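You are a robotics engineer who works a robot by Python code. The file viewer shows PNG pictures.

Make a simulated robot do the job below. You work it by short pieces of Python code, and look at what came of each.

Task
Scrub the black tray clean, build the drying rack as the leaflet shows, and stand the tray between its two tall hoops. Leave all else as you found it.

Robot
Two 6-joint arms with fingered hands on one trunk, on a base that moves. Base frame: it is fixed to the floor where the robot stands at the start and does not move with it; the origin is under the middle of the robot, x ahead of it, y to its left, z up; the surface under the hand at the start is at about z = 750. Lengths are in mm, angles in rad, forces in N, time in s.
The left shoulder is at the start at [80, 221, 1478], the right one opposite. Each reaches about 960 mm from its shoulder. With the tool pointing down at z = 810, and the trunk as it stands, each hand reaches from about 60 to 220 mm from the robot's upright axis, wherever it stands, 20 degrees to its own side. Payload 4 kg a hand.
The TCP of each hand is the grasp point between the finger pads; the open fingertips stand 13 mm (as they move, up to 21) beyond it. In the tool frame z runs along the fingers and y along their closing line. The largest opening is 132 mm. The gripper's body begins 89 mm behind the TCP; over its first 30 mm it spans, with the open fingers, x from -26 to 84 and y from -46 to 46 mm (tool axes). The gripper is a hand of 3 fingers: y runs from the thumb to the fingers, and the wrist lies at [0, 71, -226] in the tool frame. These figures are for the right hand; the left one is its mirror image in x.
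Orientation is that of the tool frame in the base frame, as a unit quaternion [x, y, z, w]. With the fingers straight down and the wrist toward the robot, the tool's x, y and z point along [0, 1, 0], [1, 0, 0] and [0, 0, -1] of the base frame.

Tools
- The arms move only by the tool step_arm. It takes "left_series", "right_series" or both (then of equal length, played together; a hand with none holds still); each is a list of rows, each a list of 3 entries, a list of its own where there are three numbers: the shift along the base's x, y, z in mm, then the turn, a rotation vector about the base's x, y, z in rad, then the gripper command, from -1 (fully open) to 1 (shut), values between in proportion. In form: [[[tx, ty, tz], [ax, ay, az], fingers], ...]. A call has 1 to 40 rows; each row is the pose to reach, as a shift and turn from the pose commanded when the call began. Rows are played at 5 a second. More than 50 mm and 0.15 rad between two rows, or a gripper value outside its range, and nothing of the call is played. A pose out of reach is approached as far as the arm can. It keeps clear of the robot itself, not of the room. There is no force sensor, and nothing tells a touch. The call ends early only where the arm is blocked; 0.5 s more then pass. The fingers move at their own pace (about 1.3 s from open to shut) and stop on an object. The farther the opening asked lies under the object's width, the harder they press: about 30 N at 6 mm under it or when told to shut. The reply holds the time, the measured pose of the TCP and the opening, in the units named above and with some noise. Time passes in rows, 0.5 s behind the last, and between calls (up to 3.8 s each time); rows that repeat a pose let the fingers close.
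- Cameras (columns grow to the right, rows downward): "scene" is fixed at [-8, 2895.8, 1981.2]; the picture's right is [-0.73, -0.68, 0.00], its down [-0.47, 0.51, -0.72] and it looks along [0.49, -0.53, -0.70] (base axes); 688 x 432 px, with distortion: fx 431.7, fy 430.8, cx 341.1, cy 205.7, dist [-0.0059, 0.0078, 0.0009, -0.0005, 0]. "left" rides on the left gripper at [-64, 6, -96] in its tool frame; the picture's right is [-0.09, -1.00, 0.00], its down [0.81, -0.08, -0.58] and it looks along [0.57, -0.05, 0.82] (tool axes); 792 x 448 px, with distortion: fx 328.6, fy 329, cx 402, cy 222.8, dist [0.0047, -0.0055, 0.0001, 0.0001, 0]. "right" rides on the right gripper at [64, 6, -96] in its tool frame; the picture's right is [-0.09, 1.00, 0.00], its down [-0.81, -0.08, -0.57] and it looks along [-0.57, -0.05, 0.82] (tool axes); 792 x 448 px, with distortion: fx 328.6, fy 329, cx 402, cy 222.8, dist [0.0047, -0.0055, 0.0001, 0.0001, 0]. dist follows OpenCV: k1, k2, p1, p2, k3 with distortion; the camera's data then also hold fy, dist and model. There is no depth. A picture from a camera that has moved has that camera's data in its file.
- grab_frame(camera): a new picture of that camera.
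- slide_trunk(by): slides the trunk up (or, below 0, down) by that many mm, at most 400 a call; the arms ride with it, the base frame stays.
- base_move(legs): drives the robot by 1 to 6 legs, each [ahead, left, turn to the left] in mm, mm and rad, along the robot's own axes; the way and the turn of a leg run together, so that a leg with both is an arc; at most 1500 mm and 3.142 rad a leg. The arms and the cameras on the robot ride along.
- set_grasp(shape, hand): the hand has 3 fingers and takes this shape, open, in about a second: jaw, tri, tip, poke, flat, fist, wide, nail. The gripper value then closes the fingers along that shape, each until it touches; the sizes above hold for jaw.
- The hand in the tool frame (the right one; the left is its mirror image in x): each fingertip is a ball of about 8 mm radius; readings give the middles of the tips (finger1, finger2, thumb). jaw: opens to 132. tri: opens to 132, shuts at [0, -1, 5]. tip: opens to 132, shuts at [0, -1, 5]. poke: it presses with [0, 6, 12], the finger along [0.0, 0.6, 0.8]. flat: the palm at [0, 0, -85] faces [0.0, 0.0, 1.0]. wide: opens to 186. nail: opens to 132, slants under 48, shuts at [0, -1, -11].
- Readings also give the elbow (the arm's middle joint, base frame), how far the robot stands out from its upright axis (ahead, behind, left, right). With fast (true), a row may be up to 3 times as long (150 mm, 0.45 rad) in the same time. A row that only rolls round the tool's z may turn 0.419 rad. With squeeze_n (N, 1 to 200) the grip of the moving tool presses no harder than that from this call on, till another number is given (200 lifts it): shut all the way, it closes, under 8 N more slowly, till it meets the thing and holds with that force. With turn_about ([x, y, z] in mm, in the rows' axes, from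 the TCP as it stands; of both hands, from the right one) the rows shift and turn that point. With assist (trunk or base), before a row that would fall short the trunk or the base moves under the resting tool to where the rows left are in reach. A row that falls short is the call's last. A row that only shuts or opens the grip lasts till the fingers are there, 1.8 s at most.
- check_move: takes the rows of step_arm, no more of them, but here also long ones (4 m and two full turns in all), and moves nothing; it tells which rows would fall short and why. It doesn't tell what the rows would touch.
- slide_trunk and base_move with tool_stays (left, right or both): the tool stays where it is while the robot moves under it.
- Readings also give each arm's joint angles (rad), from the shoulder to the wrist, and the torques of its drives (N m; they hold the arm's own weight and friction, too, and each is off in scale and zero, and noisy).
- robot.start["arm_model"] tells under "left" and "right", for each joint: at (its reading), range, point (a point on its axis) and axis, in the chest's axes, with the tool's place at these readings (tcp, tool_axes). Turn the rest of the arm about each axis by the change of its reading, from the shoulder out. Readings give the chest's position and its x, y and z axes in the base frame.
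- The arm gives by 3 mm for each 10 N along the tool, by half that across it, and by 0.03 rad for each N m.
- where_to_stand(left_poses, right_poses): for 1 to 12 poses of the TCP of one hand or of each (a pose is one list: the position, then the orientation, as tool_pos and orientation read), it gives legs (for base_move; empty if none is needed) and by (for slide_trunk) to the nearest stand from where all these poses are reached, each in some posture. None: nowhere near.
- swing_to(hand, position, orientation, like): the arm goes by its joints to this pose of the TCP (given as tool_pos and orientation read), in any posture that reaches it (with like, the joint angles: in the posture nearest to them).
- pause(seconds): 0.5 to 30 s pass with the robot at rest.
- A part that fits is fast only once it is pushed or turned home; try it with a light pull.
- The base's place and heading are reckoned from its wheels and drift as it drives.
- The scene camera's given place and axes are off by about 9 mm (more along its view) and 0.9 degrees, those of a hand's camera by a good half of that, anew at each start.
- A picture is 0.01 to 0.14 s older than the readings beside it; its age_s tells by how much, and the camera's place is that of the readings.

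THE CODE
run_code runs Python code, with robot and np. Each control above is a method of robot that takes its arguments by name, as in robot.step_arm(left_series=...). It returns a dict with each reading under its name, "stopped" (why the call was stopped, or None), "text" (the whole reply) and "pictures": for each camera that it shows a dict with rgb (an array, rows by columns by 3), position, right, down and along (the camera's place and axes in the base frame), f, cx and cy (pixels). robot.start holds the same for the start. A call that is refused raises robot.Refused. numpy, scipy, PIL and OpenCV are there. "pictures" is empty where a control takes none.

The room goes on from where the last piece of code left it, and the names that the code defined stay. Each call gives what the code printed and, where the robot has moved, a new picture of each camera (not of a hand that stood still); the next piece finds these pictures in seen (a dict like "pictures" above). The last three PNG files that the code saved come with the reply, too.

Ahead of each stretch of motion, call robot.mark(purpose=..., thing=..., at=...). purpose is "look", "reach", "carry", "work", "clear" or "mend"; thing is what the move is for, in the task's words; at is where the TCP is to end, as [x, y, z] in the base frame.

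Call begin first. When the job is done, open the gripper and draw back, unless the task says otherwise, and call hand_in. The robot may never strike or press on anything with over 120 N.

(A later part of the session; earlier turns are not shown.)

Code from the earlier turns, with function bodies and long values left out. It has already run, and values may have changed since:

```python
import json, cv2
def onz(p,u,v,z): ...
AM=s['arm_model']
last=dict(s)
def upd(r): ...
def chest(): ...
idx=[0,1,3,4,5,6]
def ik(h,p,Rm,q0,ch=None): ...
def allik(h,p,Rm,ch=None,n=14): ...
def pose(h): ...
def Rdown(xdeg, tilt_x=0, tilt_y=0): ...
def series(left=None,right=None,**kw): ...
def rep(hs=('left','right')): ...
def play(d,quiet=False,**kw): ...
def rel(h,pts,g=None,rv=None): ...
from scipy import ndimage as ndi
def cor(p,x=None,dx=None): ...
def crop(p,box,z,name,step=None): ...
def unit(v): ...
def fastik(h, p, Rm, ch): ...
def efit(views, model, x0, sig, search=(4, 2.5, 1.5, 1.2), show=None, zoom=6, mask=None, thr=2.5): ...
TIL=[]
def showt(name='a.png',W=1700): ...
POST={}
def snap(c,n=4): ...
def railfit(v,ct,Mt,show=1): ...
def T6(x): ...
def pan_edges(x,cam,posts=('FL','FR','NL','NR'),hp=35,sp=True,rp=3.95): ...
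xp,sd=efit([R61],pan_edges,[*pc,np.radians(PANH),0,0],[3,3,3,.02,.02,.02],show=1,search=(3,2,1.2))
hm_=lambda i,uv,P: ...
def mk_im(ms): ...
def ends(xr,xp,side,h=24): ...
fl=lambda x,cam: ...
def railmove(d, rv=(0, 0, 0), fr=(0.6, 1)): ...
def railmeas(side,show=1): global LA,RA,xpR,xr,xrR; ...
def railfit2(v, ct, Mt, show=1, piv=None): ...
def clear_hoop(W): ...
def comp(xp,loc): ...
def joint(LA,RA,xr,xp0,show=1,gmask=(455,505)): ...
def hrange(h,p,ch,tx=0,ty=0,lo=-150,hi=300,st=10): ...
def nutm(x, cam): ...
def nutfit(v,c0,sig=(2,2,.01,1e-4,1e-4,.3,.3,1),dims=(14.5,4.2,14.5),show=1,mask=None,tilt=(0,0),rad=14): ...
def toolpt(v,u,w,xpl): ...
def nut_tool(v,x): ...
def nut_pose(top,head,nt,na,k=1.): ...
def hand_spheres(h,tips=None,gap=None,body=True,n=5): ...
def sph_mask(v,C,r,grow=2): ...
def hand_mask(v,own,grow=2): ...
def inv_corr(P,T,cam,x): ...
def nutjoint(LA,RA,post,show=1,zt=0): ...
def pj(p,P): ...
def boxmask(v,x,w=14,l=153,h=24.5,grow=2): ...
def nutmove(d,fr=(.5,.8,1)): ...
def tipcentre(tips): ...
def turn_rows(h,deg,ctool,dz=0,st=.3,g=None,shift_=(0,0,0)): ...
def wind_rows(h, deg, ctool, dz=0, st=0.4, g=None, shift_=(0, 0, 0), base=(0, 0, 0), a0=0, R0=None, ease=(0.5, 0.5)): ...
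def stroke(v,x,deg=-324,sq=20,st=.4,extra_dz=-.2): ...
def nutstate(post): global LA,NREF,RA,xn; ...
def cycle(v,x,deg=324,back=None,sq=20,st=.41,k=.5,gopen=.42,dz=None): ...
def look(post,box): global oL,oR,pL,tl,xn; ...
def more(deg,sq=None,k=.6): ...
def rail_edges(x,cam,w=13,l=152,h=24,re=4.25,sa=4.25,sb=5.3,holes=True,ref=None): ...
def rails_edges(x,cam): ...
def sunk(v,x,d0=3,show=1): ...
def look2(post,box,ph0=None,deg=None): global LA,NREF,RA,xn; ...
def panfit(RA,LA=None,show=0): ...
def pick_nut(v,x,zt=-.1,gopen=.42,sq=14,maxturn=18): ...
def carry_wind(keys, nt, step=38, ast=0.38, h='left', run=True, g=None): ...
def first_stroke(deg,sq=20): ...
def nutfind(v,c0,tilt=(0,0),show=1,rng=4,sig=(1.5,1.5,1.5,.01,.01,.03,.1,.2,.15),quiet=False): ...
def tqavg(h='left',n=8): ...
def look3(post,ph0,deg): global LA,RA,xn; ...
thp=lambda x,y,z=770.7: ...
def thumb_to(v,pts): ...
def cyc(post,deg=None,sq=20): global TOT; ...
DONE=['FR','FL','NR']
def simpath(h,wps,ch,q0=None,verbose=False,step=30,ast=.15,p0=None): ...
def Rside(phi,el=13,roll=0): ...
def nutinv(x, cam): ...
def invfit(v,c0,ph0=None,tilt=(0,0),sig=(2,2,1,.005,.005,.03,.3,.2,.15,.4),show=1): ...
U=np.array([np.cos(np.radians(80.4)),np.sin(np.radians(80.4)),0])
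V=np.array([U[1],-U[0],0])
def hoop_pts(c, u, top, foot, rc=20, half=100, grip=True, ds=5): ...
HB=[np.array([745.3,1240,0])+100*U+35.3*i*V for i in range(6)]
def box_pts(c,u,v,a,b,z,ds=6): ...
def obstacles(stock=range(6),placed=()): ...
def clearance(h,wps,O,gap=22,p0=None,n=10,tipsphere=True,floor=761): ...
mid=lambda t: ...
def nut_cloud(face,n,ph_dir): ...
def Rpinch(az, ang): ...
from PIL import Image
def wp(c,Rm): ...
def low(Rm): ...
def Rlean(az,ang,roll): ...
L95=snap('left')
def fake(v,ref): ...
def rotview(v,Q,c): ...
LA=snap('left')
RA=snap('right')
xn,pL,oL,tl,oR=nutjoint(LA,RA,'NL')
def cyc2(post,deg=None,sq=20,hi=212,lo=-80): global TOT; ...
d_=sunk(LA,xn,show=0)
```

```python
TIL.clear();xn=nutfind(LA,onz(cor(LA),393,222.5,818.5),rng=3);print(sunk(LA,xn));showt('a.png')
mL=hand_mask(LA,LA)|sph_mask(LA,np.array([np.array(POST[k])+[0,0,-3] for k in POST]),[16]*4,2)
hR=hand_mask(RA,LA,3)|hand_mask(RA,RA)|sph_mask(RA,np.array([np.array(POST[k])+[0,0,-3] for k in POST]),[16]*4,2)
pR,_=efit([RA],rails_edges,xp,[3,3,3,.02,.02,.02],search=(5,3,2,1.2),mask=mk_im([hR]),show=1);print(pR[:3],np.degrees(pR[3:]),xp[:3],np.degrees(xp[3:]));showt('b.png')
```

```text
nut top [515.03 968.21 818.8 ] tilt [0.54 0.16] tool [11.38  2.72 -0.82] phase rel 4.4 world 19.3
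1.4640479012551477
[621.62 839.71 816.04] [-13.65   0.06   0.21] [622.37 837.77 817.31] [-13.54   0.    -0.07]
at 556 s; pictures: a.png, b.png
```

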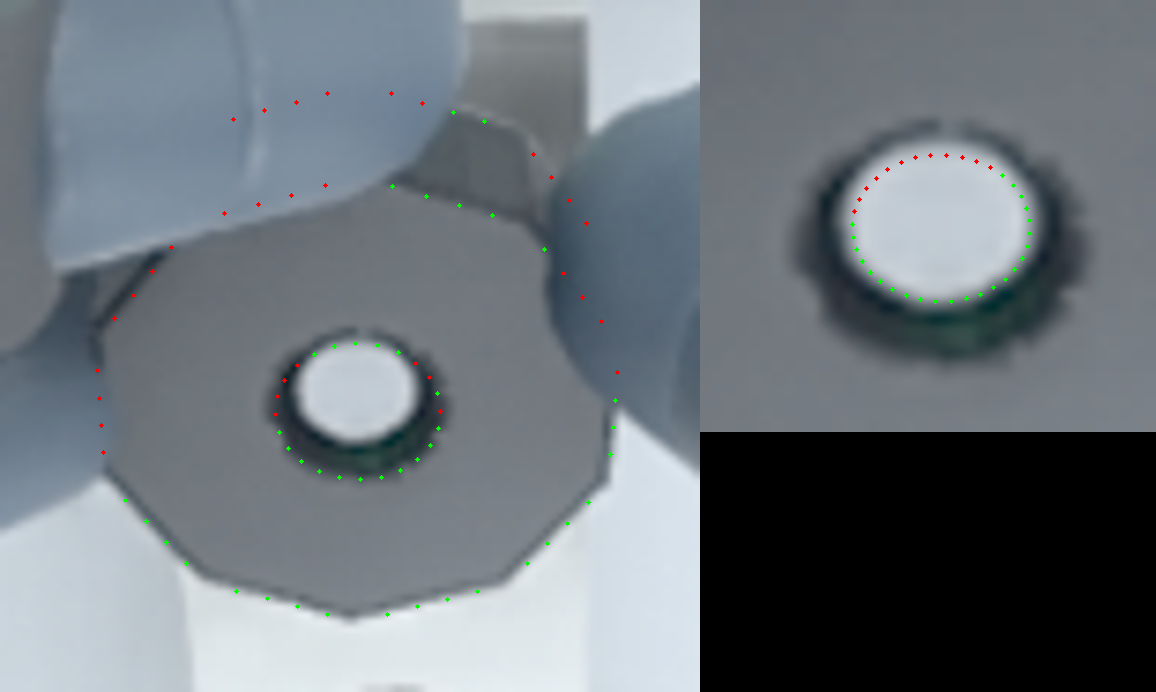

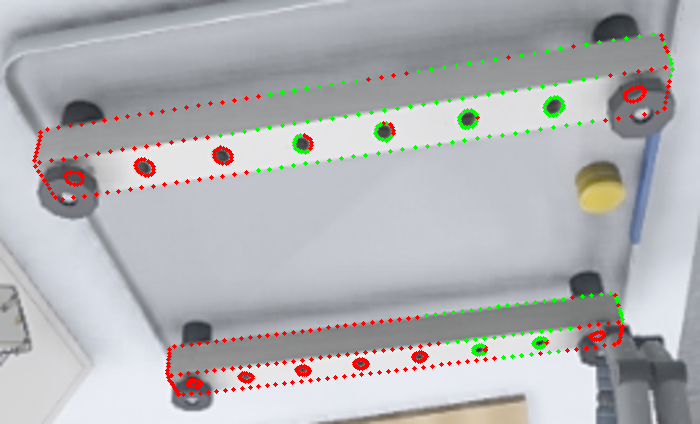

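```python
DONE.append('NL')
print(np.array(HB),U,V)
cp,Mp=T6(xp);SL=[cp+Mp@[x,0,0] for x in(100,60,20,-20,-60,-100)];print(np.array(SL))
def reach(h,p,Rm,ch):
    out=allik(h,p,Rm,ch,n=6);rg=np.array(AM[h]['range'])
    out=[(np.minimum(q-rg[:,0],rg[:,1]-q)[idx].min(),q) for q in out if q[5]<0]
    return max(out,key=lambda t:t[0]) if out else (None,None)
bx,by,bth=last['robot x, y, heading'];print(bx,by,bth,chest())
c0,C0=chest()
for tz in (1300,1380,1460):
  for ty in (30,40,50):
    ch=(np.r_[c0[:2],tz],C0);s=''
    for nm,p,hh in[('r5',[*HB[5][:2],952],80.4),('r5up',[*HB[5][:2],1010],80.4),('r4',[*HB[4][:2],952],80.4),('b3',[*HB[3][:2],880],80.4),('b0',[*HB[0][:2],880],80.4),('s0',[*SL[0][:2],1010],76.4),('s2',[*SL[2][:2],935],76.4),('s5',[*SL[5][:2],935],76.4),('s5d',[*SL[5][:2],900],76.4)]:
        m,q=reach('left',p,Rdown(hh,0,ty),ch);s+=' %s:%s'%(nm,'--' if m is None else '%.2f'%m)
    print(tz,ty,s)
```

```text
[[ 761.98 1338.6     0.  ]
 [ 796.78 1332.71    0.  ]
 [ 831.59 1326.83    0.  ]
 [ 866.39 1320.94    0.  ]
 [ 901.2  1315.05    0.  ]
 [ 936.01 1309.16    0.  ]] [0.17 0.99 0.  ] [ 0.99 -0.17  0.  ]
[[719.6  814.37 817.31]
 [680.71 823.73 817.31]
 [641.82 833.09 817.31]
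 [602.93 842.45 817.31]
 [564.04 851.82 817.31]
 [525.15 861.18 817.31]]
201.2 758.7 -0.165 (array([ 201. ,  763. , 1585.5]), array([[ 0.99,  0.16, -0.  ],
       [-0.16,  0.99,  0.  ],
       [ 0.  , -0.  ,  1.  ]]))
1300 30  r5:0.03 r5up:-- r4:-- b3:0.03 b0:-- s0:-- s2:-- s5:-- s5d:--
1300 40  r5:0.08 r5up:-- r4:0.01 b3:0.12 b0:-- s0:-- s2:-- s5:-- s5d:--
1300 50  r5:0.17 r5up:0.05 r4:0.11 b3:0.22 b0:0.10 s0:-- s2:-- s5:-- s5d:--
1380 30  r5:0.24 r5up:0.08 r4:0.13 b3:0.25 b0:0.10 s0:-- s2:-- s5:-- s5d:--
1380 40  r5:0.28 r5up:0.13 r4:0.20 b3:0.33 b0:0.20 s0:-- s2:-- s5:-- s5d:0.07
1380 50  r5:0.37 r5up:0.22 r4:0.30 b3:0.44 b0:0.31 s0:-- s2:0.14 s5:-- s5d:0.08
1460 30  r5:-- r5up:0.32 r4:0.38 b3:0.46 b0:0.33 s0:-- s2:-- s5:0.01 s5d:0.12
1460 40  r5:0.54 r5up:0.34 r4:0.43 b3:0.60 b0:0.43 s0:-- s2:0.14 s5:0.20 s5d:0.30
1460 50  r5:0.61 r5up:0.43 r4:0.53 b3:0.70 b0:0.54 s0:0.13 s2:0.39 s5:0.21 s5d:0.32
at 556 s; pictures: none, as the robot has not moved
```

```python
def reach2(h,p,Rm,ch):
    q,e=fastik(h,np.array(p,float),Rm,ch);rg=np.array(AM[h]['range'])
    if e>1 or q[5]>0: return reach(h,p,Rm,ch)
    return np.minimum(q-rg[:,0],rg[:,1]-q)[idx].min(),q
for tz in (1480,1510,1540,1570):
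  for ty in (30,37,45):
    ch=(np.r_[c0[:2],tz],C0);s=''
    for nm,p,hh in[('r5',[*HB[5][:2],952],80.4),('r5up',[*HB[5][:2],1030],80.4),('r4',[*HB[4][:2],952],80.4),('b3',[*HB[3][:2],880],80.4),('b0',[*HB[0][:2],880],80.4),('s0',[*SL[0][:2],1020],76.4),('s1',[*SL[1][:2],1020],76.4),('s2',[*SL[2][:2],945],76.4),('s5',[*SL[5][:2],945],76.4),('s5d',[*SL[5][:2],900],76.4)]:
        m,q=reach2('left',p,Rdown(hh,0,ty),ch);s+=' %s:%s'%(nm,'--' if m is None else '%.2f'%m)
    print(tz,ty,s)
```

```text
1480 30  r5:-- r5up:0.32 r4:0.47 b3:-- b0:0.40 s0:-- s1:-- s2:-- s5:0.04 s5d:0.18
1480 37  r5:0.18 r5up:0.32 r4:0.48 b3:0.50 b0:0.46 s0:-- s1:-- s2:0.10 s5:0.23 s5d:0.36
1480 45  r5:0.57 r5up:0.38 r4:0.54 b3:0.64 b0:0.55 s0:0.04 s1:0.04 s2:0.30 s5:0.23 s5d:0.37
1510 30  r5:-- r5up:0.34 r4:-- b3:-- b0:0.50 s0:-- s1:-- s2:0.04 s5:0.13 s5d:0.26
1510 37  r5:-- r5up:0.42 r4:0.50 b3:-- b0:0.57 s0:-- s1:-- s2:0.19 s5:0.31 s5d:0.44
1510 45  r5:0.18 r5up:0.47 r4:0.65 b3:0.32 b0:0.65 s0:0.13 s1:0.14 s2:0.39 s5:0.32 s5d:0.46
1540 30  r5:-- r5up:-- r4:-- b3:-- b0:0.63 s0:-- s1:-- s2:0.12 s5:0.22 s5d:0.34
1540 37  r5:-- r5up:0.46 r4:-- b3:-- b0:0.69 s0:0.04 s1:0.04 s2:0.28 s5:0.40 s5d:0.52
1540 45  r5:-- r5up:0.58 r4:0.43 b3:-- b0:0.77 s0:0.22 s1:0.23 s2:0.47 s5:0.41 s5d:0.51
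1570 30  r5:-- r5up:-- r4:-- b3:-- b0:0.32 s0:0.00 s1:-- s2:0.21 s5:0.30 s5d:0.43
1570 37  r5:-- r5up:-- r4:-- b3:-- b0:0.49 s0:0.13 s1:0.13 s2:0.37 s5:0.48 s5d:0.60
1570 45  r5:-- r5up:0.48 r4:-- b3:-- b0:0.55 s0:0.31 s1:0.32 s2:0.56 s5:0.50 s5d:0.54
at 556 s; pictures: none, as the robot has not moved
```

```python
GT=np.array([1.5,1.0,2.0]);TY=46
def hp(c,hh,ty=None,back=0,gt=None):
    Rm=Rdown(hh,0,TY if ty is None else ty);return np.array(c,float)-Rm@((GT if gt is None else gt)+[0,0,back]),Rm
p0,R0=pose('left');pg,Rg=hp([*HB[4][:2],952],80.4,back=45);DZ=90
w=[(p0+[0,0,40],R0,.42),((p0+pg)/2+[0,0,75],Rdown(30,0,23),.42),(pg+[0,0,DZ],Rg,.42)]
print(simpath('left',w,chest()));O=obstacles();clearance('left',w[1:]+[(pg,Rg)],O,gap=38,p0=(p0+[0,0,40],R0))
clearance('left',[hp([*HB[4][:2],952],80.4)],obstacles(stock=[0,1,2,3,5]),gap=38,p0=(pg,Rg))
dd=series(left=w,step=44,astep=.135);print(len(dd['left_series']),robot.check_move(**dd)['text'][:300])
ch=(np.r_[c0[:2],1585.5-DZ],C0);q=reach2('left',pg,Rg,ch)[1]
for k in (4,5):
    w2=[hp([*HB[k][:2],952],80.4),hp([*HB[k][:2],980],80.4),hp(HB[k]-230*U+[0,0,1022],80.4),hp([*SL[k-4][:2],1022],76.4),hp([*SL[k-4][:2],972],76.4)]
    print(simpath('left',w2,ch,q0=q))
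```

```text
(np.float64(0.31288894312611615), [array([-0.17, -0.45,  0.  ,  1.69, -0.73, -1.3 , -1.39]), array([ 0.67,  0.09,  0.  ,  1.58, -0.3 , -1.67, -1.58]), array([ 0.86,  0.57,  0.  ,  1.07,  0.08, -1.58, -0.86])])
((np.float64(31.2), np.float64(0.1), [-12.0, 26.0, 5.0], [512.0, 967.0, 812.0]), np.float64(96.2))
((np.float64(95.3), np.float64(1.0), [0.0, -28.0, 4.0], [901.0, 1315.0, 952.0]), np.float64(201.7))
((np.float64(32.3), np.float64(1.0), [12.0, 26.0, 5.0], [903.0, 1325.0, 952.0]), np.float64(192.4))
((np.float64(5.6), np.float64(1.0), [12.0, 26.0, 5.0], [938.0, 1319.0, 952.0]), np.float64(161.2))
17 every row is in reach
left fingertips at the last pose, as now bent (base frame): [[877.0, 1300.0, 1077.0], [893.0, 1322.0, 1087.0], [865.0, 1315.0, 1061.0]]
(np.float64(0.1003818647511725), [array([ 0.82,  0.67,  0.  ,  0.81,  0.08, -1.42, -0.83]), array([ 0.82,  0.65,  0.  ,  0.93,  0.08, -1.51, -0.83]), array([ 0.47,  0.24,  0.  ,  1.7 ,  0.05, -1.85, -0.46]), array([-0.24, -0.11,  0.  ,  2.12, -0.02, -1.91,  0.16]), array([-0.24, -0.15,  0.  ,  2.  , -0.02, -1.76,  0.16])])
(np.float64(0.10116148183137508), [array([ 0.77,  0.81,  0.  ,  0.55,  0.08, -1.29, -0.8 ]), array([ 0.77,  0.77,  0.  ,  0.72,  0.07, -1.42, -0.79]), array([ 0.44,  0.32,  0.  ,  1.58,  0.05, -1.81, -0.43]), array([-0.27, -0.22,  0.  ,  2.22, -0.02, -1.9 ,  0.18]), array([-0.27, -0.26,  0.  ,  2.1 , -0.02, -1.74,  0.19])])
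at 556 s; pictures: scene
```

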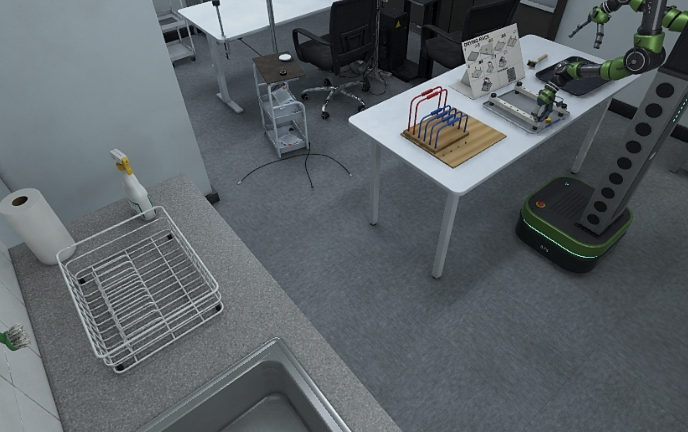

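```python
robot.mark(purpose='clear',thing='fourth nut',at=list(map(float,p0+[0,0,40])))
play(rel('left',[[0,0,0]],g=.42),quiet=True,squeeze_n=25)
robot.mark(purpose='reach',thing='first red hoop',at=list(map(float,hp([*HB[4][:2],952],80.4)[0])))
p0,R0=pose('left');w=[(p0+[0,0,40],R0,.42),((p0+pg)/2+[0,0,75],Rdown(30,0,23),.42),(pg+[0,0,DZ],Rg,.42)]
dd=series(left=w,step=44,astep=.135);t=robot.check_move(**dd)['text'];assert t.startswith('every'),t
play(dd,quiet=True);upd(robot.slide_trunk(by=-DZ));rep();print(last['chest position'])
LA=snap('left');RA=snap('right');L98,R98=LA,RA
Image.fromarray(LA['rgb']).resize((1584,896),Image.LANCZOS).save('a.png');Image.fromarray(RA['rgb']).resize((1584,896),Image.LANCZOS).save('b.png')
```

```text
left [ 867.7 1322.4  982.2] head 80.4 z [0.707, -0.12, -0.696] gap 37.8 q [0.866, 0.56, 0.0, 1.107, 0.08, -1.599, -0.866] tq [-0.59, 18.55, -0.96, 6.13, 0.4, -0.01, -0.24]
right [537.8 557.7 963.5] head -108.4 z [0.111, 0.356, -0.928] gap 131.9 q [0.005, -0.492, 0.0, 2.253, 0.222, -1.014, -2.89] tq [-0.83, 0.89, 0.23, 10.59, 0.08, 0.43, -0.12]
[205.2, 762.6, 1494.4]
at 564 s; pictures: scene, right, left, a.png, b.png
```

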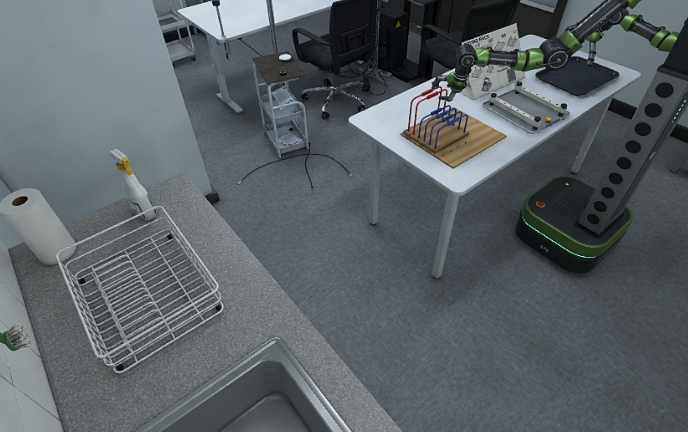

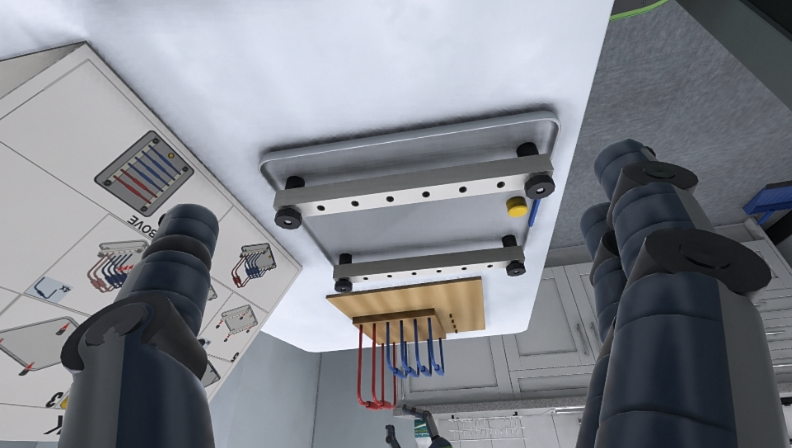

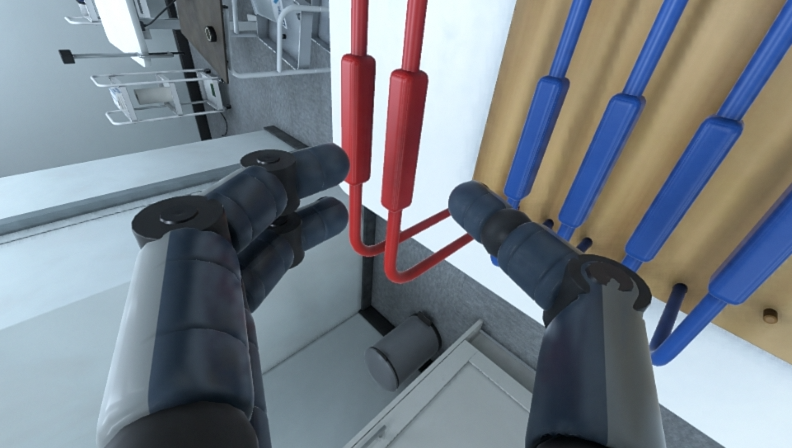

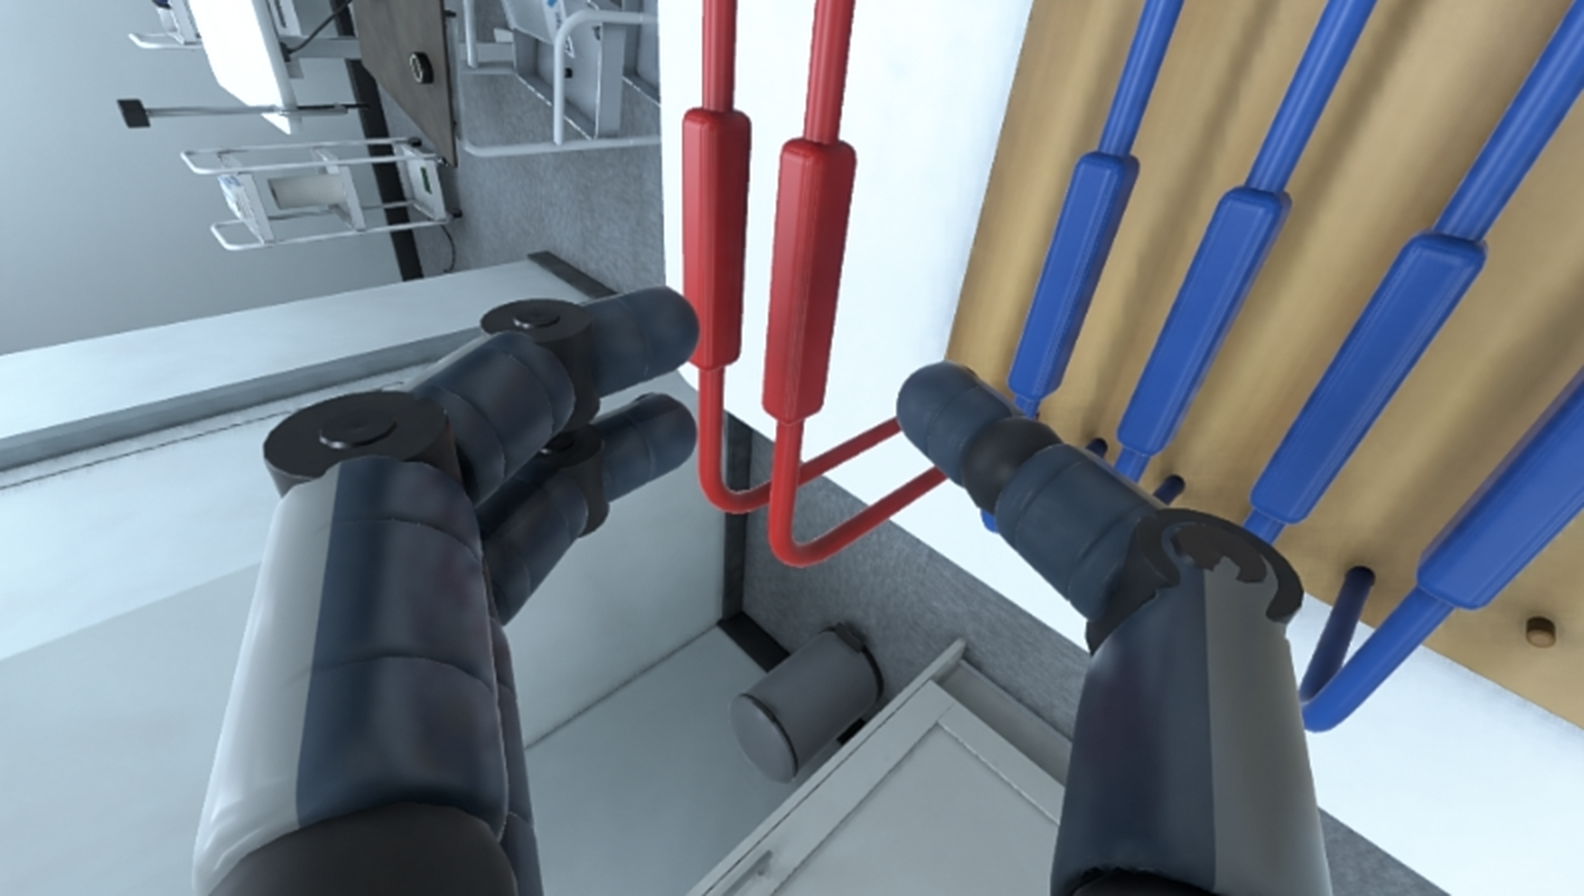

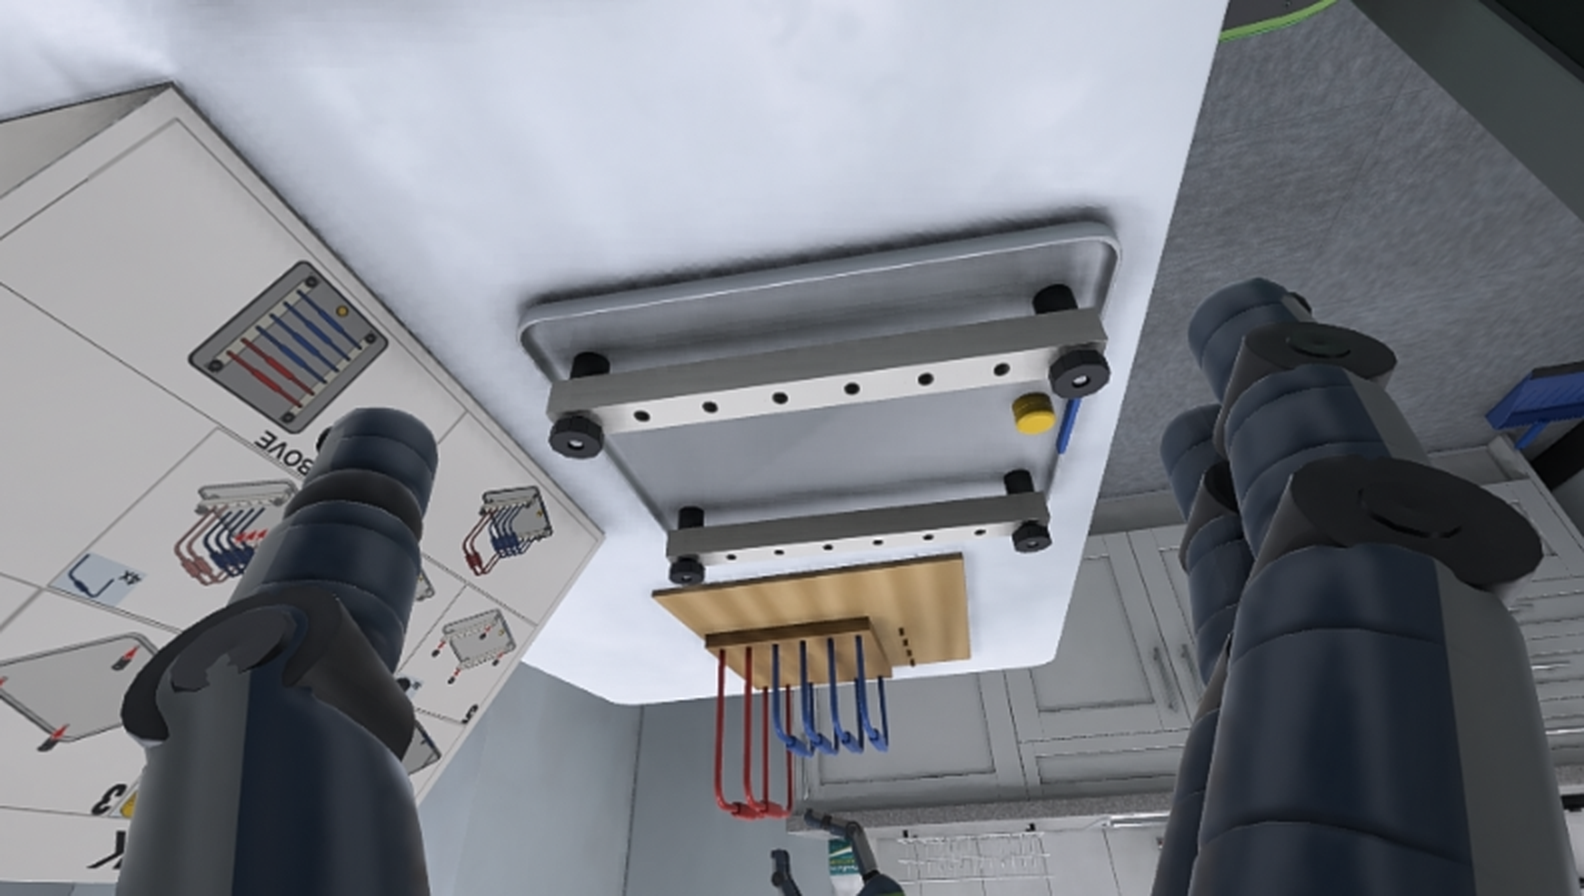

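```python
crop(LA,(320,20,470,300),4.5,'a.png');crop(LA,(490,50,792,380),4,'b.png');crop(L95,(440,340,620,448),8,'c.png')
```

```text
at 564 s; pictures: a.png, b.png, c.png
```

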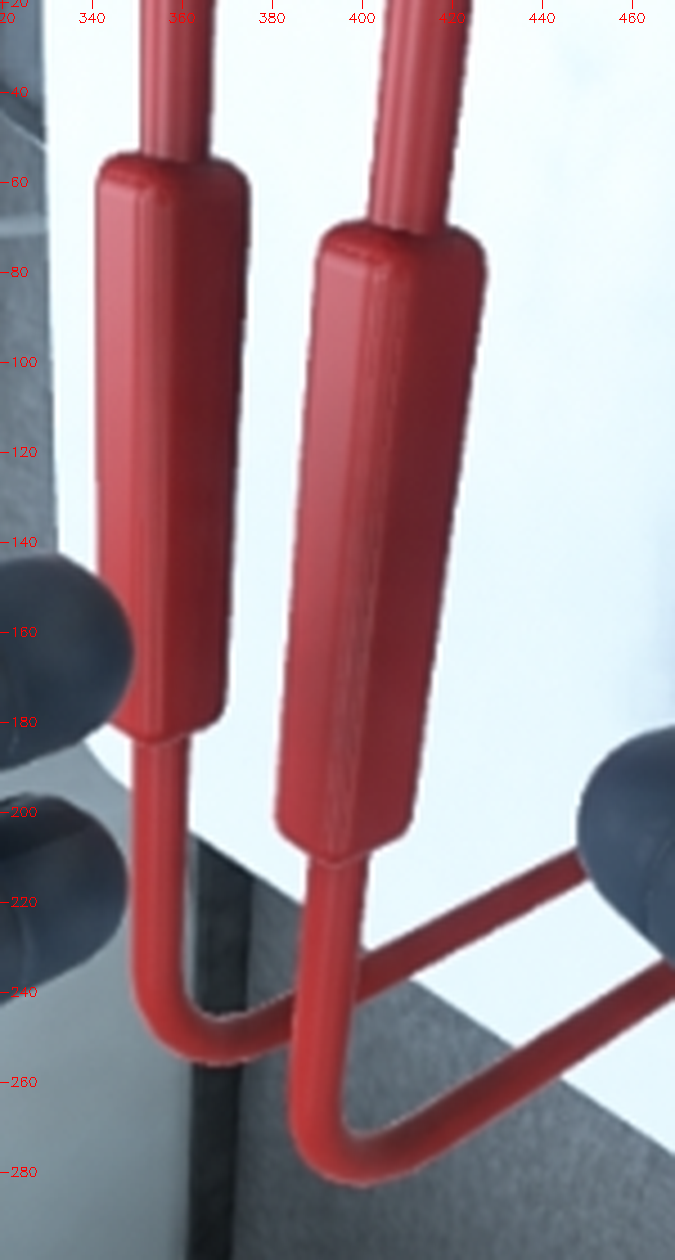

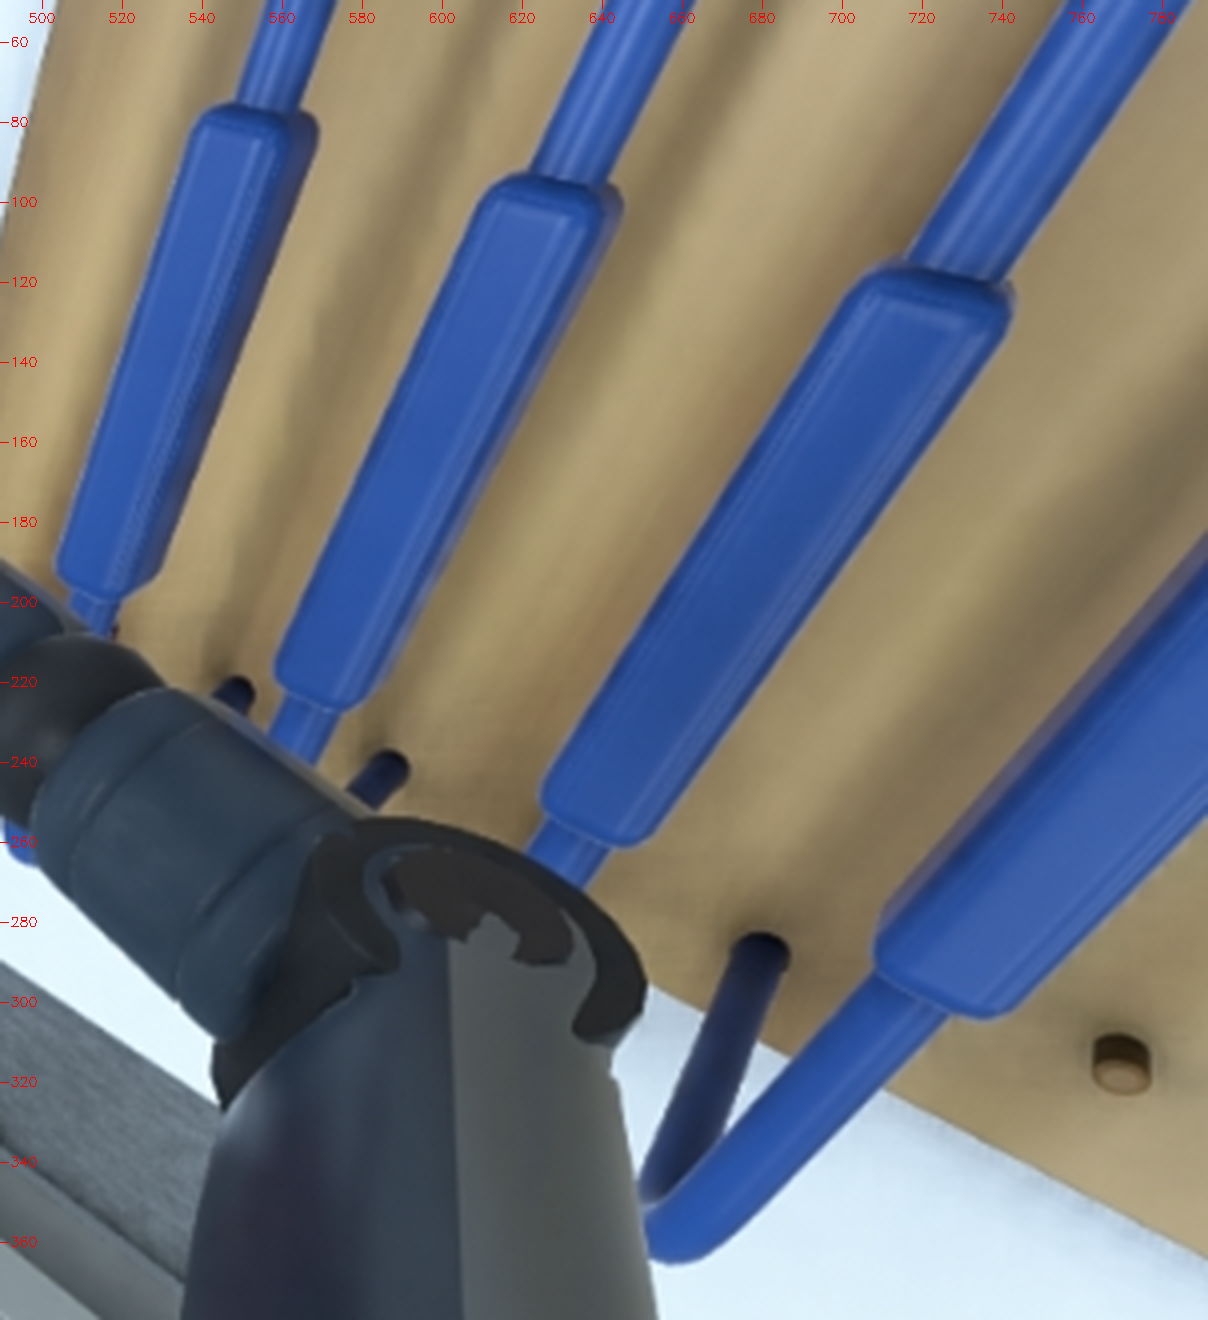

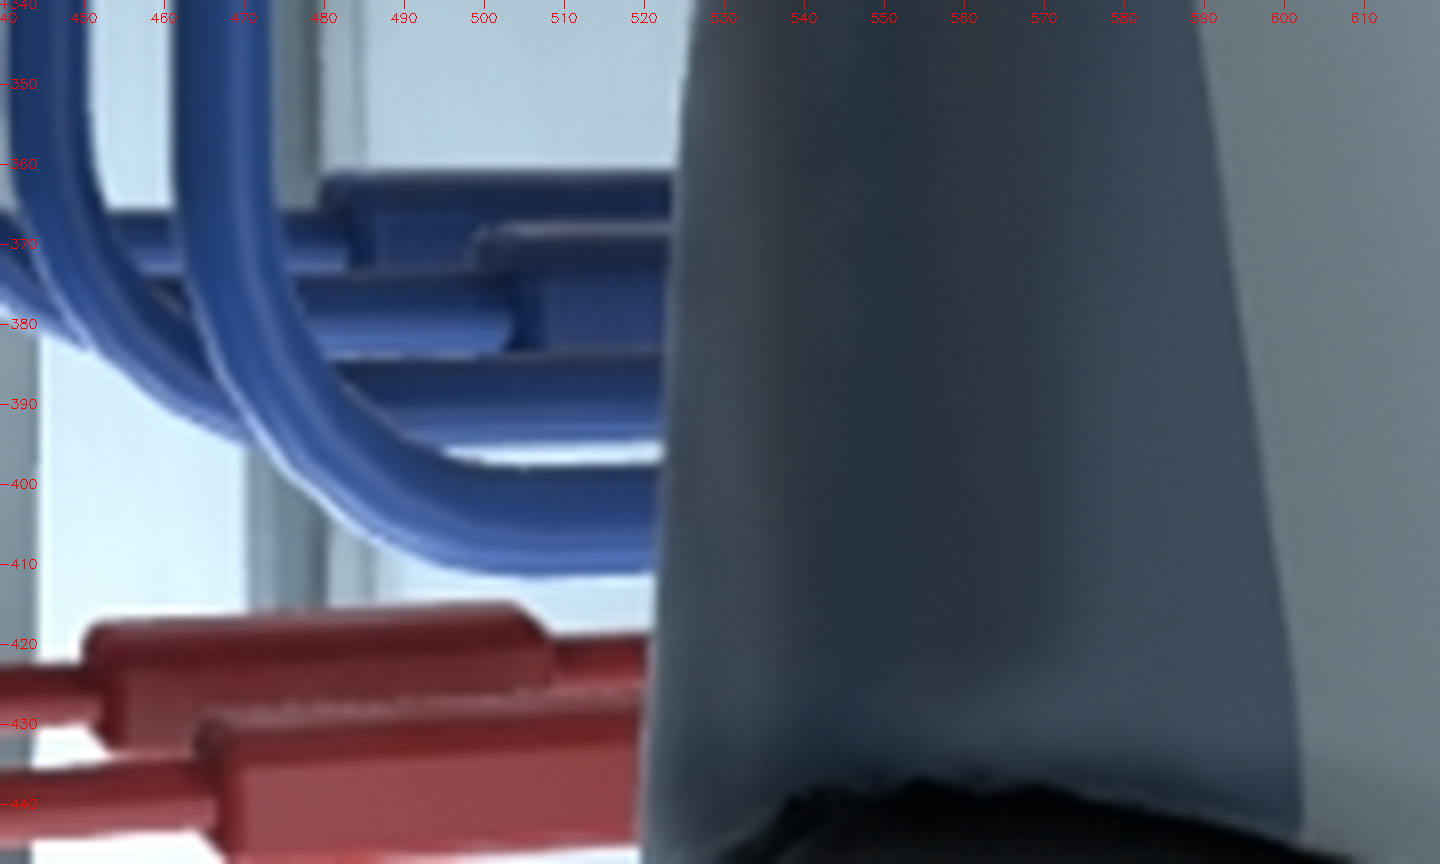

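```python
c0,C0=chest()
def reach3(h,p,Rm,ch,q0):
    q,e=ik(h,np.array(p,float),Rm,q0,ch);rg=np.array(AM[h]['range'])
    return (np.minimum(q-rg[:,0],rg[:,1]-q)[idx].min(),q) if e<1 else (None,None)
qa=np.array(last['left_joint angles'])
for tz in (1350,1420,1495):
    ch=(np.r_[c0[:2],tz],C0);print('trunk',tz)
    q=reach3('left',*hp([*HB[4][:2],952],80.4,90),ch,qa)[1];print(q)
    for j,k in enumerate((4,5,0,1,2,3)):
        z=952 if k>3 else 880.5
        w2=[hp([*HB[k][:2],z],80.4,90),hp([*HB[k][:2],z+28],80.4,90),hp(SL[j]*[1,1,0]+260*Mp[:,1]+[0,0,z+70],78,90),hp([*SL[j][:2],z+65],76.4,90),hp([*SL[j][:2],z+20],76.4,90)]
        m,qs=simpath('left',w2,ch,q0=q);print(k,m,len(qs),qs[0],qs[-1])
```

```text
trunk 1350
[ 0.98  0.41  0.    1.27  0.75 -1.21 -1.09]
4 0.16169221044661342 5 [ 0.98  0.41  0.    1.27  0.75 -1.21 -1.09] [-0.34 -0.46  0.    2.27 -0.24 -0.97  0.31]
5 0.09114676069815575 5 [ 0.92  0.47  0.    1.17  0.74 -1.15 -1.07] [-0.4  -0.58  0.    2.34 -0.3  -0.93  0.4 ]
0 0.23973168411112278 5 [ 1.23  0.24  0.    1.31  0.85 -1.31 -1.37] [-0.5  -0.68  0.    2.17 -0.49 -0.73  0.65]
1 0.20288267182794906 5 [ 1.16  0.27  0.    1.26  0.84 -1.25 -1.33] [-0.66 -0.78  0.    2.21 -0.66 -0.76  0.91]
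2 None 3 [ 1.1   0.32  0.    1.2   0.83 -1.18 -1.3 ] [ 1.29 -0.48  0.    2.22  0.84 -1.51 -1.3 ]
3 None 3 [ 1.04  0.37  0.    1.12  0.83 -1.12 -1.28] [ 1.49 -0.49  0.    2.22  0.88 -1.65 -1.43]
trunk 1420
[ 0.98  0.44  0.    1.02  0.82 -1.06 -1.26]
4 0.34800913579425163 5 [ 0.98  0.44  0.    1.02  0.82 -1.06 -1.26] [-0.34 -0.47  0.    2.07 -0.29 -0.77  0.38]
5 0.28545709041673106 5 [ 0.92  0.51  0.    0.9   0.83 -0.99 -1.26] [-0.4  -0.57  0.    2.13 -0.36 -0.74  0.49]
0 0.4572947298757082 5 [ 1.23  0.29  0.    1.03  0.91 -1.16 -1.56] [-0.5  -0.63  0.    1.94 -0.61 -0.57  0.81]
1 0.34995607564821396 5 [ 1.16  0.34  0.    0.96  0.92 -1.09 -1.53] [-0.66 -0.71  0.    1.97 -0.8  -0.63  1.09]
2 None 3 [ 1.1   0.39  0.    0.88  0.93 -1.02 -1.52] [ 1.29 -0.47  0.    2.01  0.86 -1.38 -1.45]
3 0.015853567709114724 5 [ 1.04  0.46  0.    0.76  0.95 -0.95 -1.52] [ 1.51 -1.06  0.    2.    0.97 -1.19 -2.09]
trunk 1495
[ 0.98  0.57  0.    0.56  1.01 -0.86 -1.58]
4 0.5241553082741667 5 [ 0.98  0.57  0.    0.56  1.01 -0.86 -1.58] [-0.34 -0.43  0.    1.83 -0.37 -0.57  0.49]
Traceback (most recent call last):
  File "code246", line 12, in <module>
    m,qs=simpath('left',w2,ch,q0=q);print(k,m,len(qs),qs[0],qs[-1])
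                                                      ~~^^^
IndexError: list index out of range
at 564 s; pictures: none, as the robot has not moved
```

```python
HD=dict(half=100.,rc=20.,rw=3.2,gl=33.,gw=6.,gh=7.5,rr=2.5,gz=0.)
def hoop_edges(c,M,cam,L,D=None,legmin=0,tips=True,ds=5):
    D=D or HD;cl=M.T@(cam-c);P=[];T=[]
    def tube(p,t,r,sg=(1,-1)):
        n=unit(np.cross(t,p-cl))
        for s in sg: P.append(p+s*r*n);T.append(t)
    h,rc,rw=D['half'],D['rc'],D['rw'];ex=np.array([1.,0,0]);ez=np.array([0,0,1.])
    for s in(1,-1):
        for t in np.linspace(0,1,9): tube(np.array([s*(D['gl']+7+(h-rc-D['gl']-7)*t),0,0]),ex,rw)
        for a in np.linspace(.2,np.pi/2-.2,5): tube(np.array([s*(h-rc+rc*np.sin(a)),0,-rc+rc*np.cos(a)]),np.array([s*np.cos(a),0,-np.sin(a)]),rw)
        for t in np.linspace(0,1,28): tube(np.array([s*h,0,-rc-(L-rc-5-legmin)*t]),ez,rw)
    hb=np.array([D['gl'],D['gw'],D['gh']])-D['rr'];o=np.array([0,0,D['gz']]);cc=cl-o
    for ax in range(3):
        b,d=(ax+1)%3,(ax+2)%3;t=np.eye(3)[ax]
        if 'sil' not in D: sil=None
        for sb in(1,-1):
            for sd in(1,-1):
                c0=SILC[0] if SILC[0] is not None else cc
                if (sb*cc[b]>hb[b])!=(sd*cc[d]>hb[d]): ok=True
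                else: ok=False
                for u in(np.linspace(-.95,.95,12) if ax==0 else (-.6,0,.6)):
                    p=np.zeros(3);p[ax]=u*hb[ax];p[b]=sb*hb[b];p[d]=sd*hb[d];n=unit(np.cross(t,p-cc));out=np.zeros(3);out[b]=sb;out[d]=sd
                    n=n*np.sign(n@(p-u*hb[ax]*t))
                    P.append(o+p+D['rr']*n);T.append(t);VIS.append(ok) if False else None
                    FLAG.append(ok)
    return c+np.array(P)@M.T,np.array(T)@M.T
```

```text
at 564 s; pictures: none, as the robot has not moved
```

```python
def nrm(A): return A/np.linalg.norm(A,axis=-1,keepdims=True)
def hoop_edges(x,cam,L,D=None,ref=None,sides=(1,-1),tipk=1.):
    # local axes: X along the bar, Z up; origin on the wire's axis in the middle; L: axis to the leg's end
    D=D or HD;c,M=T6(x);cl=M.T@(cam-c);c_,M_=T6(x if ref is None else ref);cr=M_.T@(cam-c_)
    h,rc,rw=D['half'],D['rc'],D['rw'];C=[];T=[]
    for s in sides:
        t=np.linspace(0,1,9);C.append(np.c_[s*(D['gl']+9+(h-rc-D['gl']-9)*t),0*t,0*t]);T.append(np.tile([1.,0,0],(9,1)))
        a=np.linspace(.2,np.pi/2-.2,5);C.append(np.c_[s*(h-rc+rc*np.sin(a)),0*a,-rc+rc*np.cos(a)]);T.append(np.c_[s*np.cos(a),0*a,-np.sin(a)])
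        t=np.linspace(0,1,28);C.append(np.c_[0*t+s*h,0*t,-rc-(L-rc-4)*t]);T.append(np.tile([0,0,1.],(28,1)))
    C=np.vstack(C);T=np.vstack(T);n=nrm(np.cross(T,C-cl));P=[C+rw*n,C-rw*n];TT=[T,T]
    hb=np.array([D['gl'],D['gw'],D['gh']])-D['rr'];o=np.array([0,0,D['gz']]);hb0=np.array([30,3.5,5])
    for ax in range(3):
        b,d=(ax+1)%3,(ax+2)%3;t=np.eye(3)[ax]
        for sb in(1,-1):
            for sd in(1,-1):
                if (sb*cr[b]>hb0[b])==(sd*cr[d]>hb0[d]): continue
                u=np.linspace(-.95,.95,12) if ax==0 else np.array([-.8,-.4,0,.4,.8]);q=np.zeros(3);q[b]=sb*hb[b];q[d]=sd*hb[d];p=q+np.outer(u*hb[ax],t)
                n=nrm(np.cross(t,p+o-cl));n*=np.sign(n@q)[:,None];P.append(o+p+D['rr']*n);TT.append(np.tile(t,(len(u),1)))
    return c+np.vstack(P)@M.T,np.vstack(TT)@M.T
KEY=['rc','rw','gl','gw','gh','rr','gz']
def hx(k): return np.r_[HB[k][:2],952 if k>3 else 880.5,np.radians(80.4),0,0]
def Lk(k): return 172. if k>3 else 100.
hmL=hand_mask(L98,L98,3)
def selfmask(v,x,grow=1):
    # points hidden by the hoop's own grip block are left out
    c,M=T6(x);cam=cor(v)['position'];cl=M.T@(cam-c);hb=np.array([HD['gl'],HD['gw'],HD['gh']])
    def f(P):
        Q=(P-c)@M;d=Q-cl;t0=(-hb+.8-cl)/d;t1=(hb-.8-cl)/d;lo=np.minimum(t0,t1).max(1);hi=np.maximum(t0,t1).min(1)
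        return ~((lo<hi)&(lo<.97))
    return f
TIL.clear();HX={}
for k in (4,5,3,2,1):
    x0=hx(k);m=lambda x,cam:hoop_edges(x,cam,Lk(k),ref=x0)
    x,sd=efit([L98],m,x0,[3,3,3,.02,.01,.01],search=(10,6,3,2,1.2),mask=mk_im([hmL]),show=1);HX[k]=x;print(k,x[:3],np.degrees(x[3:]),sd[:3])
showt('a.png')
```

```text
4 [ 906.4  1314.98  949.85] [81.07 -0.95 -0.75] [0.61 0.1  0.59]
5 [ 930.43 1309.03  956.21] [80.55 -0.09 -0.09] [0.64 0.09 0.44]
3 [ 860.78 1321.15  882.67] [80.96 -0.3  -0.51] [0.24 0.13 0.62]
2 [ 828.04 1326.75  884.07] [81.54  0.26 -0.72] [0.12 0.11 0.5 ]
1 [ 792.55 1332.36  887.03] [80.14  0.28  1.64] [0.03 0.12 0.58]
at 564 s; pictures: a.png
```

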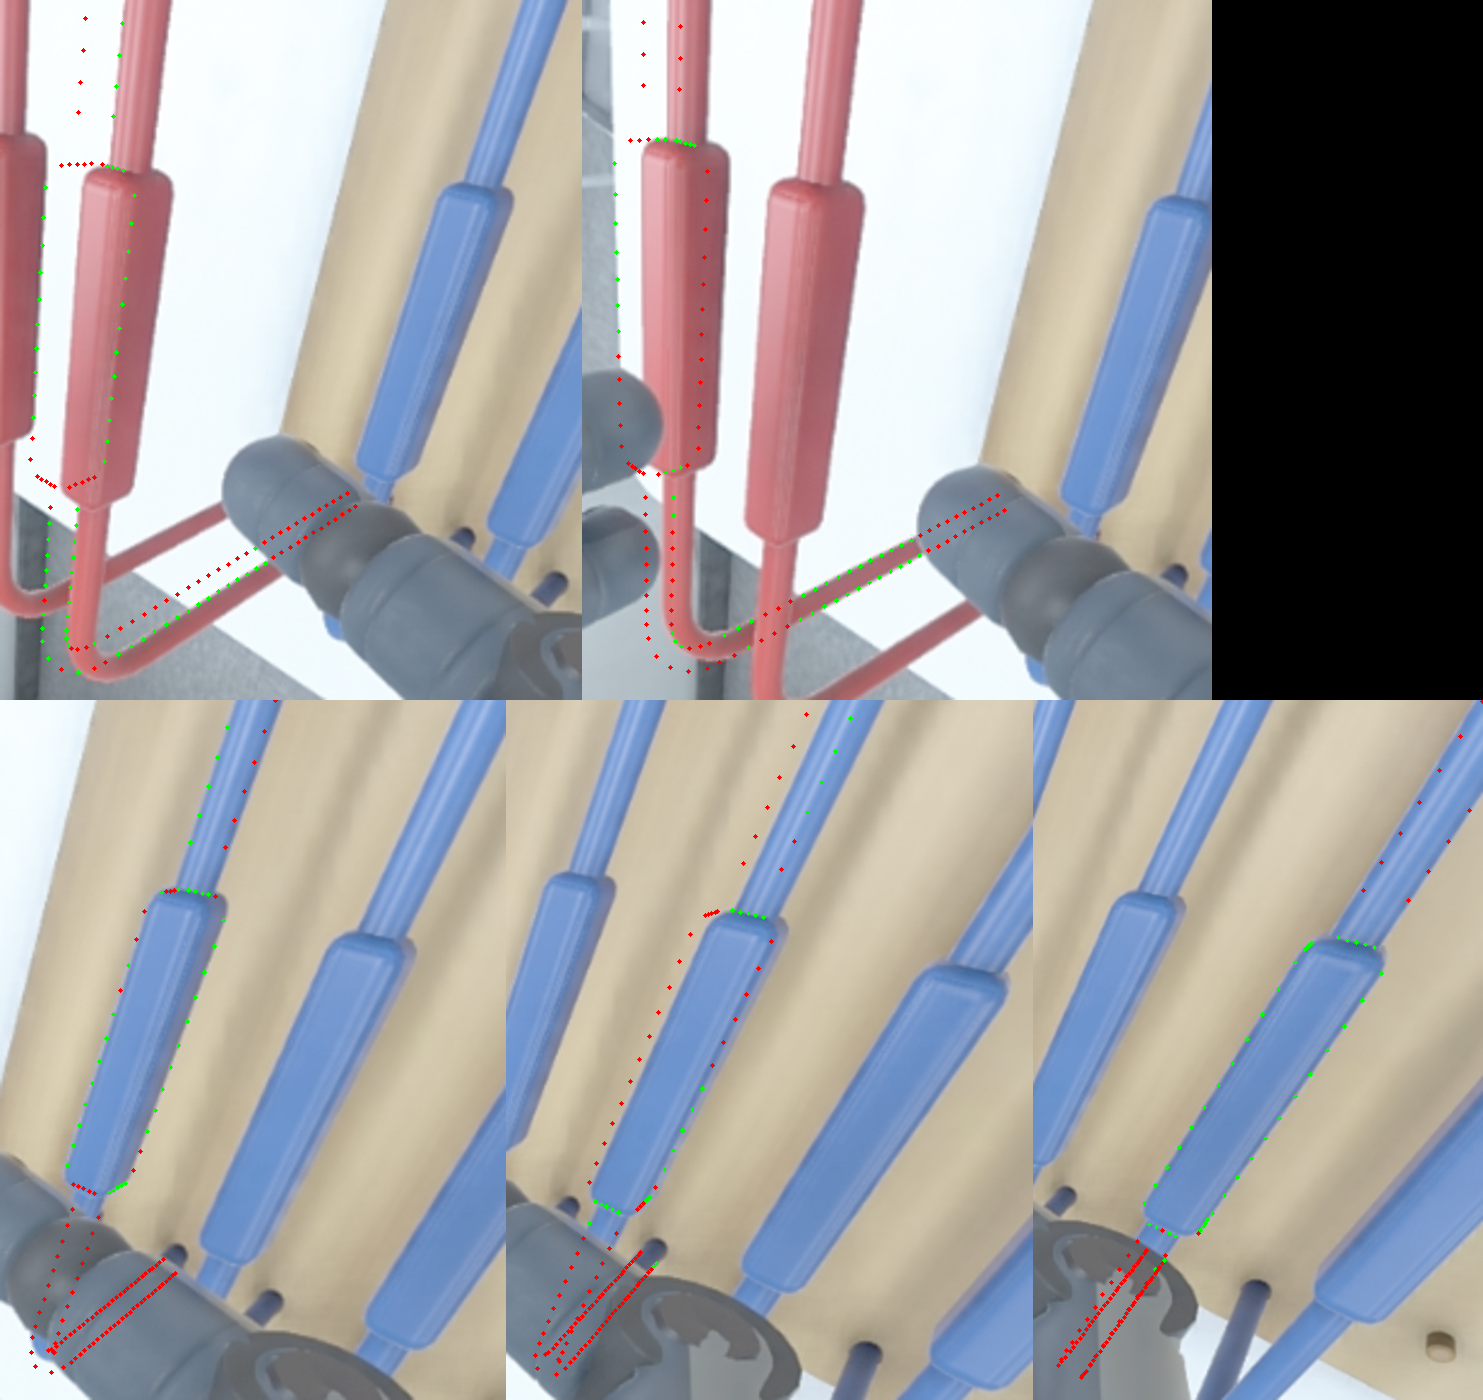

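```python
def colim(v,red):
    a=v['rgb'].astype(np.float32)+8;r,g,b=a[...,0],a[...,1],a[...,2]
    s=(r-np.maximum(g,b))/(r+g+b)*3 if red else (b-(r+g)/2)/(r+g+b)*3
    return cv2.GaussianBlur(np.clip((s-(.12 if red else .3))/.3,0,1),(0,0),.8)
def grown(d):
    D=dict(HD)
    for k in('rw','gl','gw','gh','rr'): D[k]=HD[k]+d
    return D
def hoopcoarse(views,masks,x0,L,red,rng=(4,8,6),st=1.,rot=(0,)):
    c,M=T6(x0);G=np.array(np.meshgrid(*[np.arange(-r,r+.01,st) for r in rng])).reshape(3,-1).T@M.T;best=(-1e9,)
    ims=[colim(v,red) for v in views]
    for ro in rot:
        x=np.array(x0,float);x[5]+=np.radians(ro);S=0
        for v,hm,im in zip(views,masks,ims):
            cv=cor(v)
            for d,sg in((-1.1,1),(1.3,-1)):
                P=hoop_edges(x,cv['position'],L,grown(d),ref=x0)[0];q=pj(cv,P)
                if d<0: ok=mk_im([hm])(0,q,P)&(q[:,0]>3)&(q[:,0]<788)&(q[:,1]>3)&(q[:,1]<444)&((P-cv['position'])@cv['along']>20)
                P=P[ok];q=q[ok];J=np.stack([pj(cv,P+e)-q for e in np.eye(3)]);Q=q[None]+np.einsum('gk,knd->gnd',G,J)
                S=S+sg*ndi.map_coordinates(im,[Q[...,1],Q[...,0]],order=1,mode='nearest').sum(1)
        S=S-.03*(G**2).sum(1);j=S.argmax()
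        if S[j]>best[0]: best=(S[j],np.r_[x[:3]+G[j],x[3:]])
    return best[1]
def hoopfit(views,masks,x0,L,red,sig=(3,3,3,.02,.01,.015),show=1,coarse=True,search=(2.5,1.5,1.2),**kw):
    x1=hoopcoarse(views,masks,x0,L,red,**kw) if coarse else np.array(x0,float)
    sm=[selfmask(v,x1) for v in views];mk=mk_im(masks);cs=[cor(v) for v in views]
    x,sd=efit(views,lambda x,cam:hoop_edges(x,cam,L,ref=x1),x1,sig,search=search,mask=lambda i,uv,P:mk(i,uv,P)&sm[i](P)&((P-cs[i]['position'])@cs[i]['along']>20),show=show)
    return x,sd
TIL.clear()
for k in (4,5,3,2,1):
    x0=hx(k)-np.r_[4*V,0,0,0];x,sd=hoopfit([L98],[hmL],x0,Lk(k),k>3);HX[k]=x;print(k,x[:3],np.degrees(x[3:]),sd[:3])
showt('a.png')
```

```text
4 [ 898.26 1316.11  948.07] [80.91 -0.17  0.22] [0.49 0.15 0.5 ]
5 [ 931.51 1308.95  949.52] [81.12  0.06  0.08] [0.71 0.09 0.56]
3 [ 860.78 1321.17  882.63] [80.92 -0.26 -0.99] [0.25 0.13 0.64]
2 [ 827.12 1327.12  881.13] [80.72  0.08 -0.45] [0.17 0.14 0.72]
1 [ 792.76 1332.48  886.23] [80.27  0.07 -0.02] [0.05 0.1  0.49]
at 564 s; pictures: a.png
```

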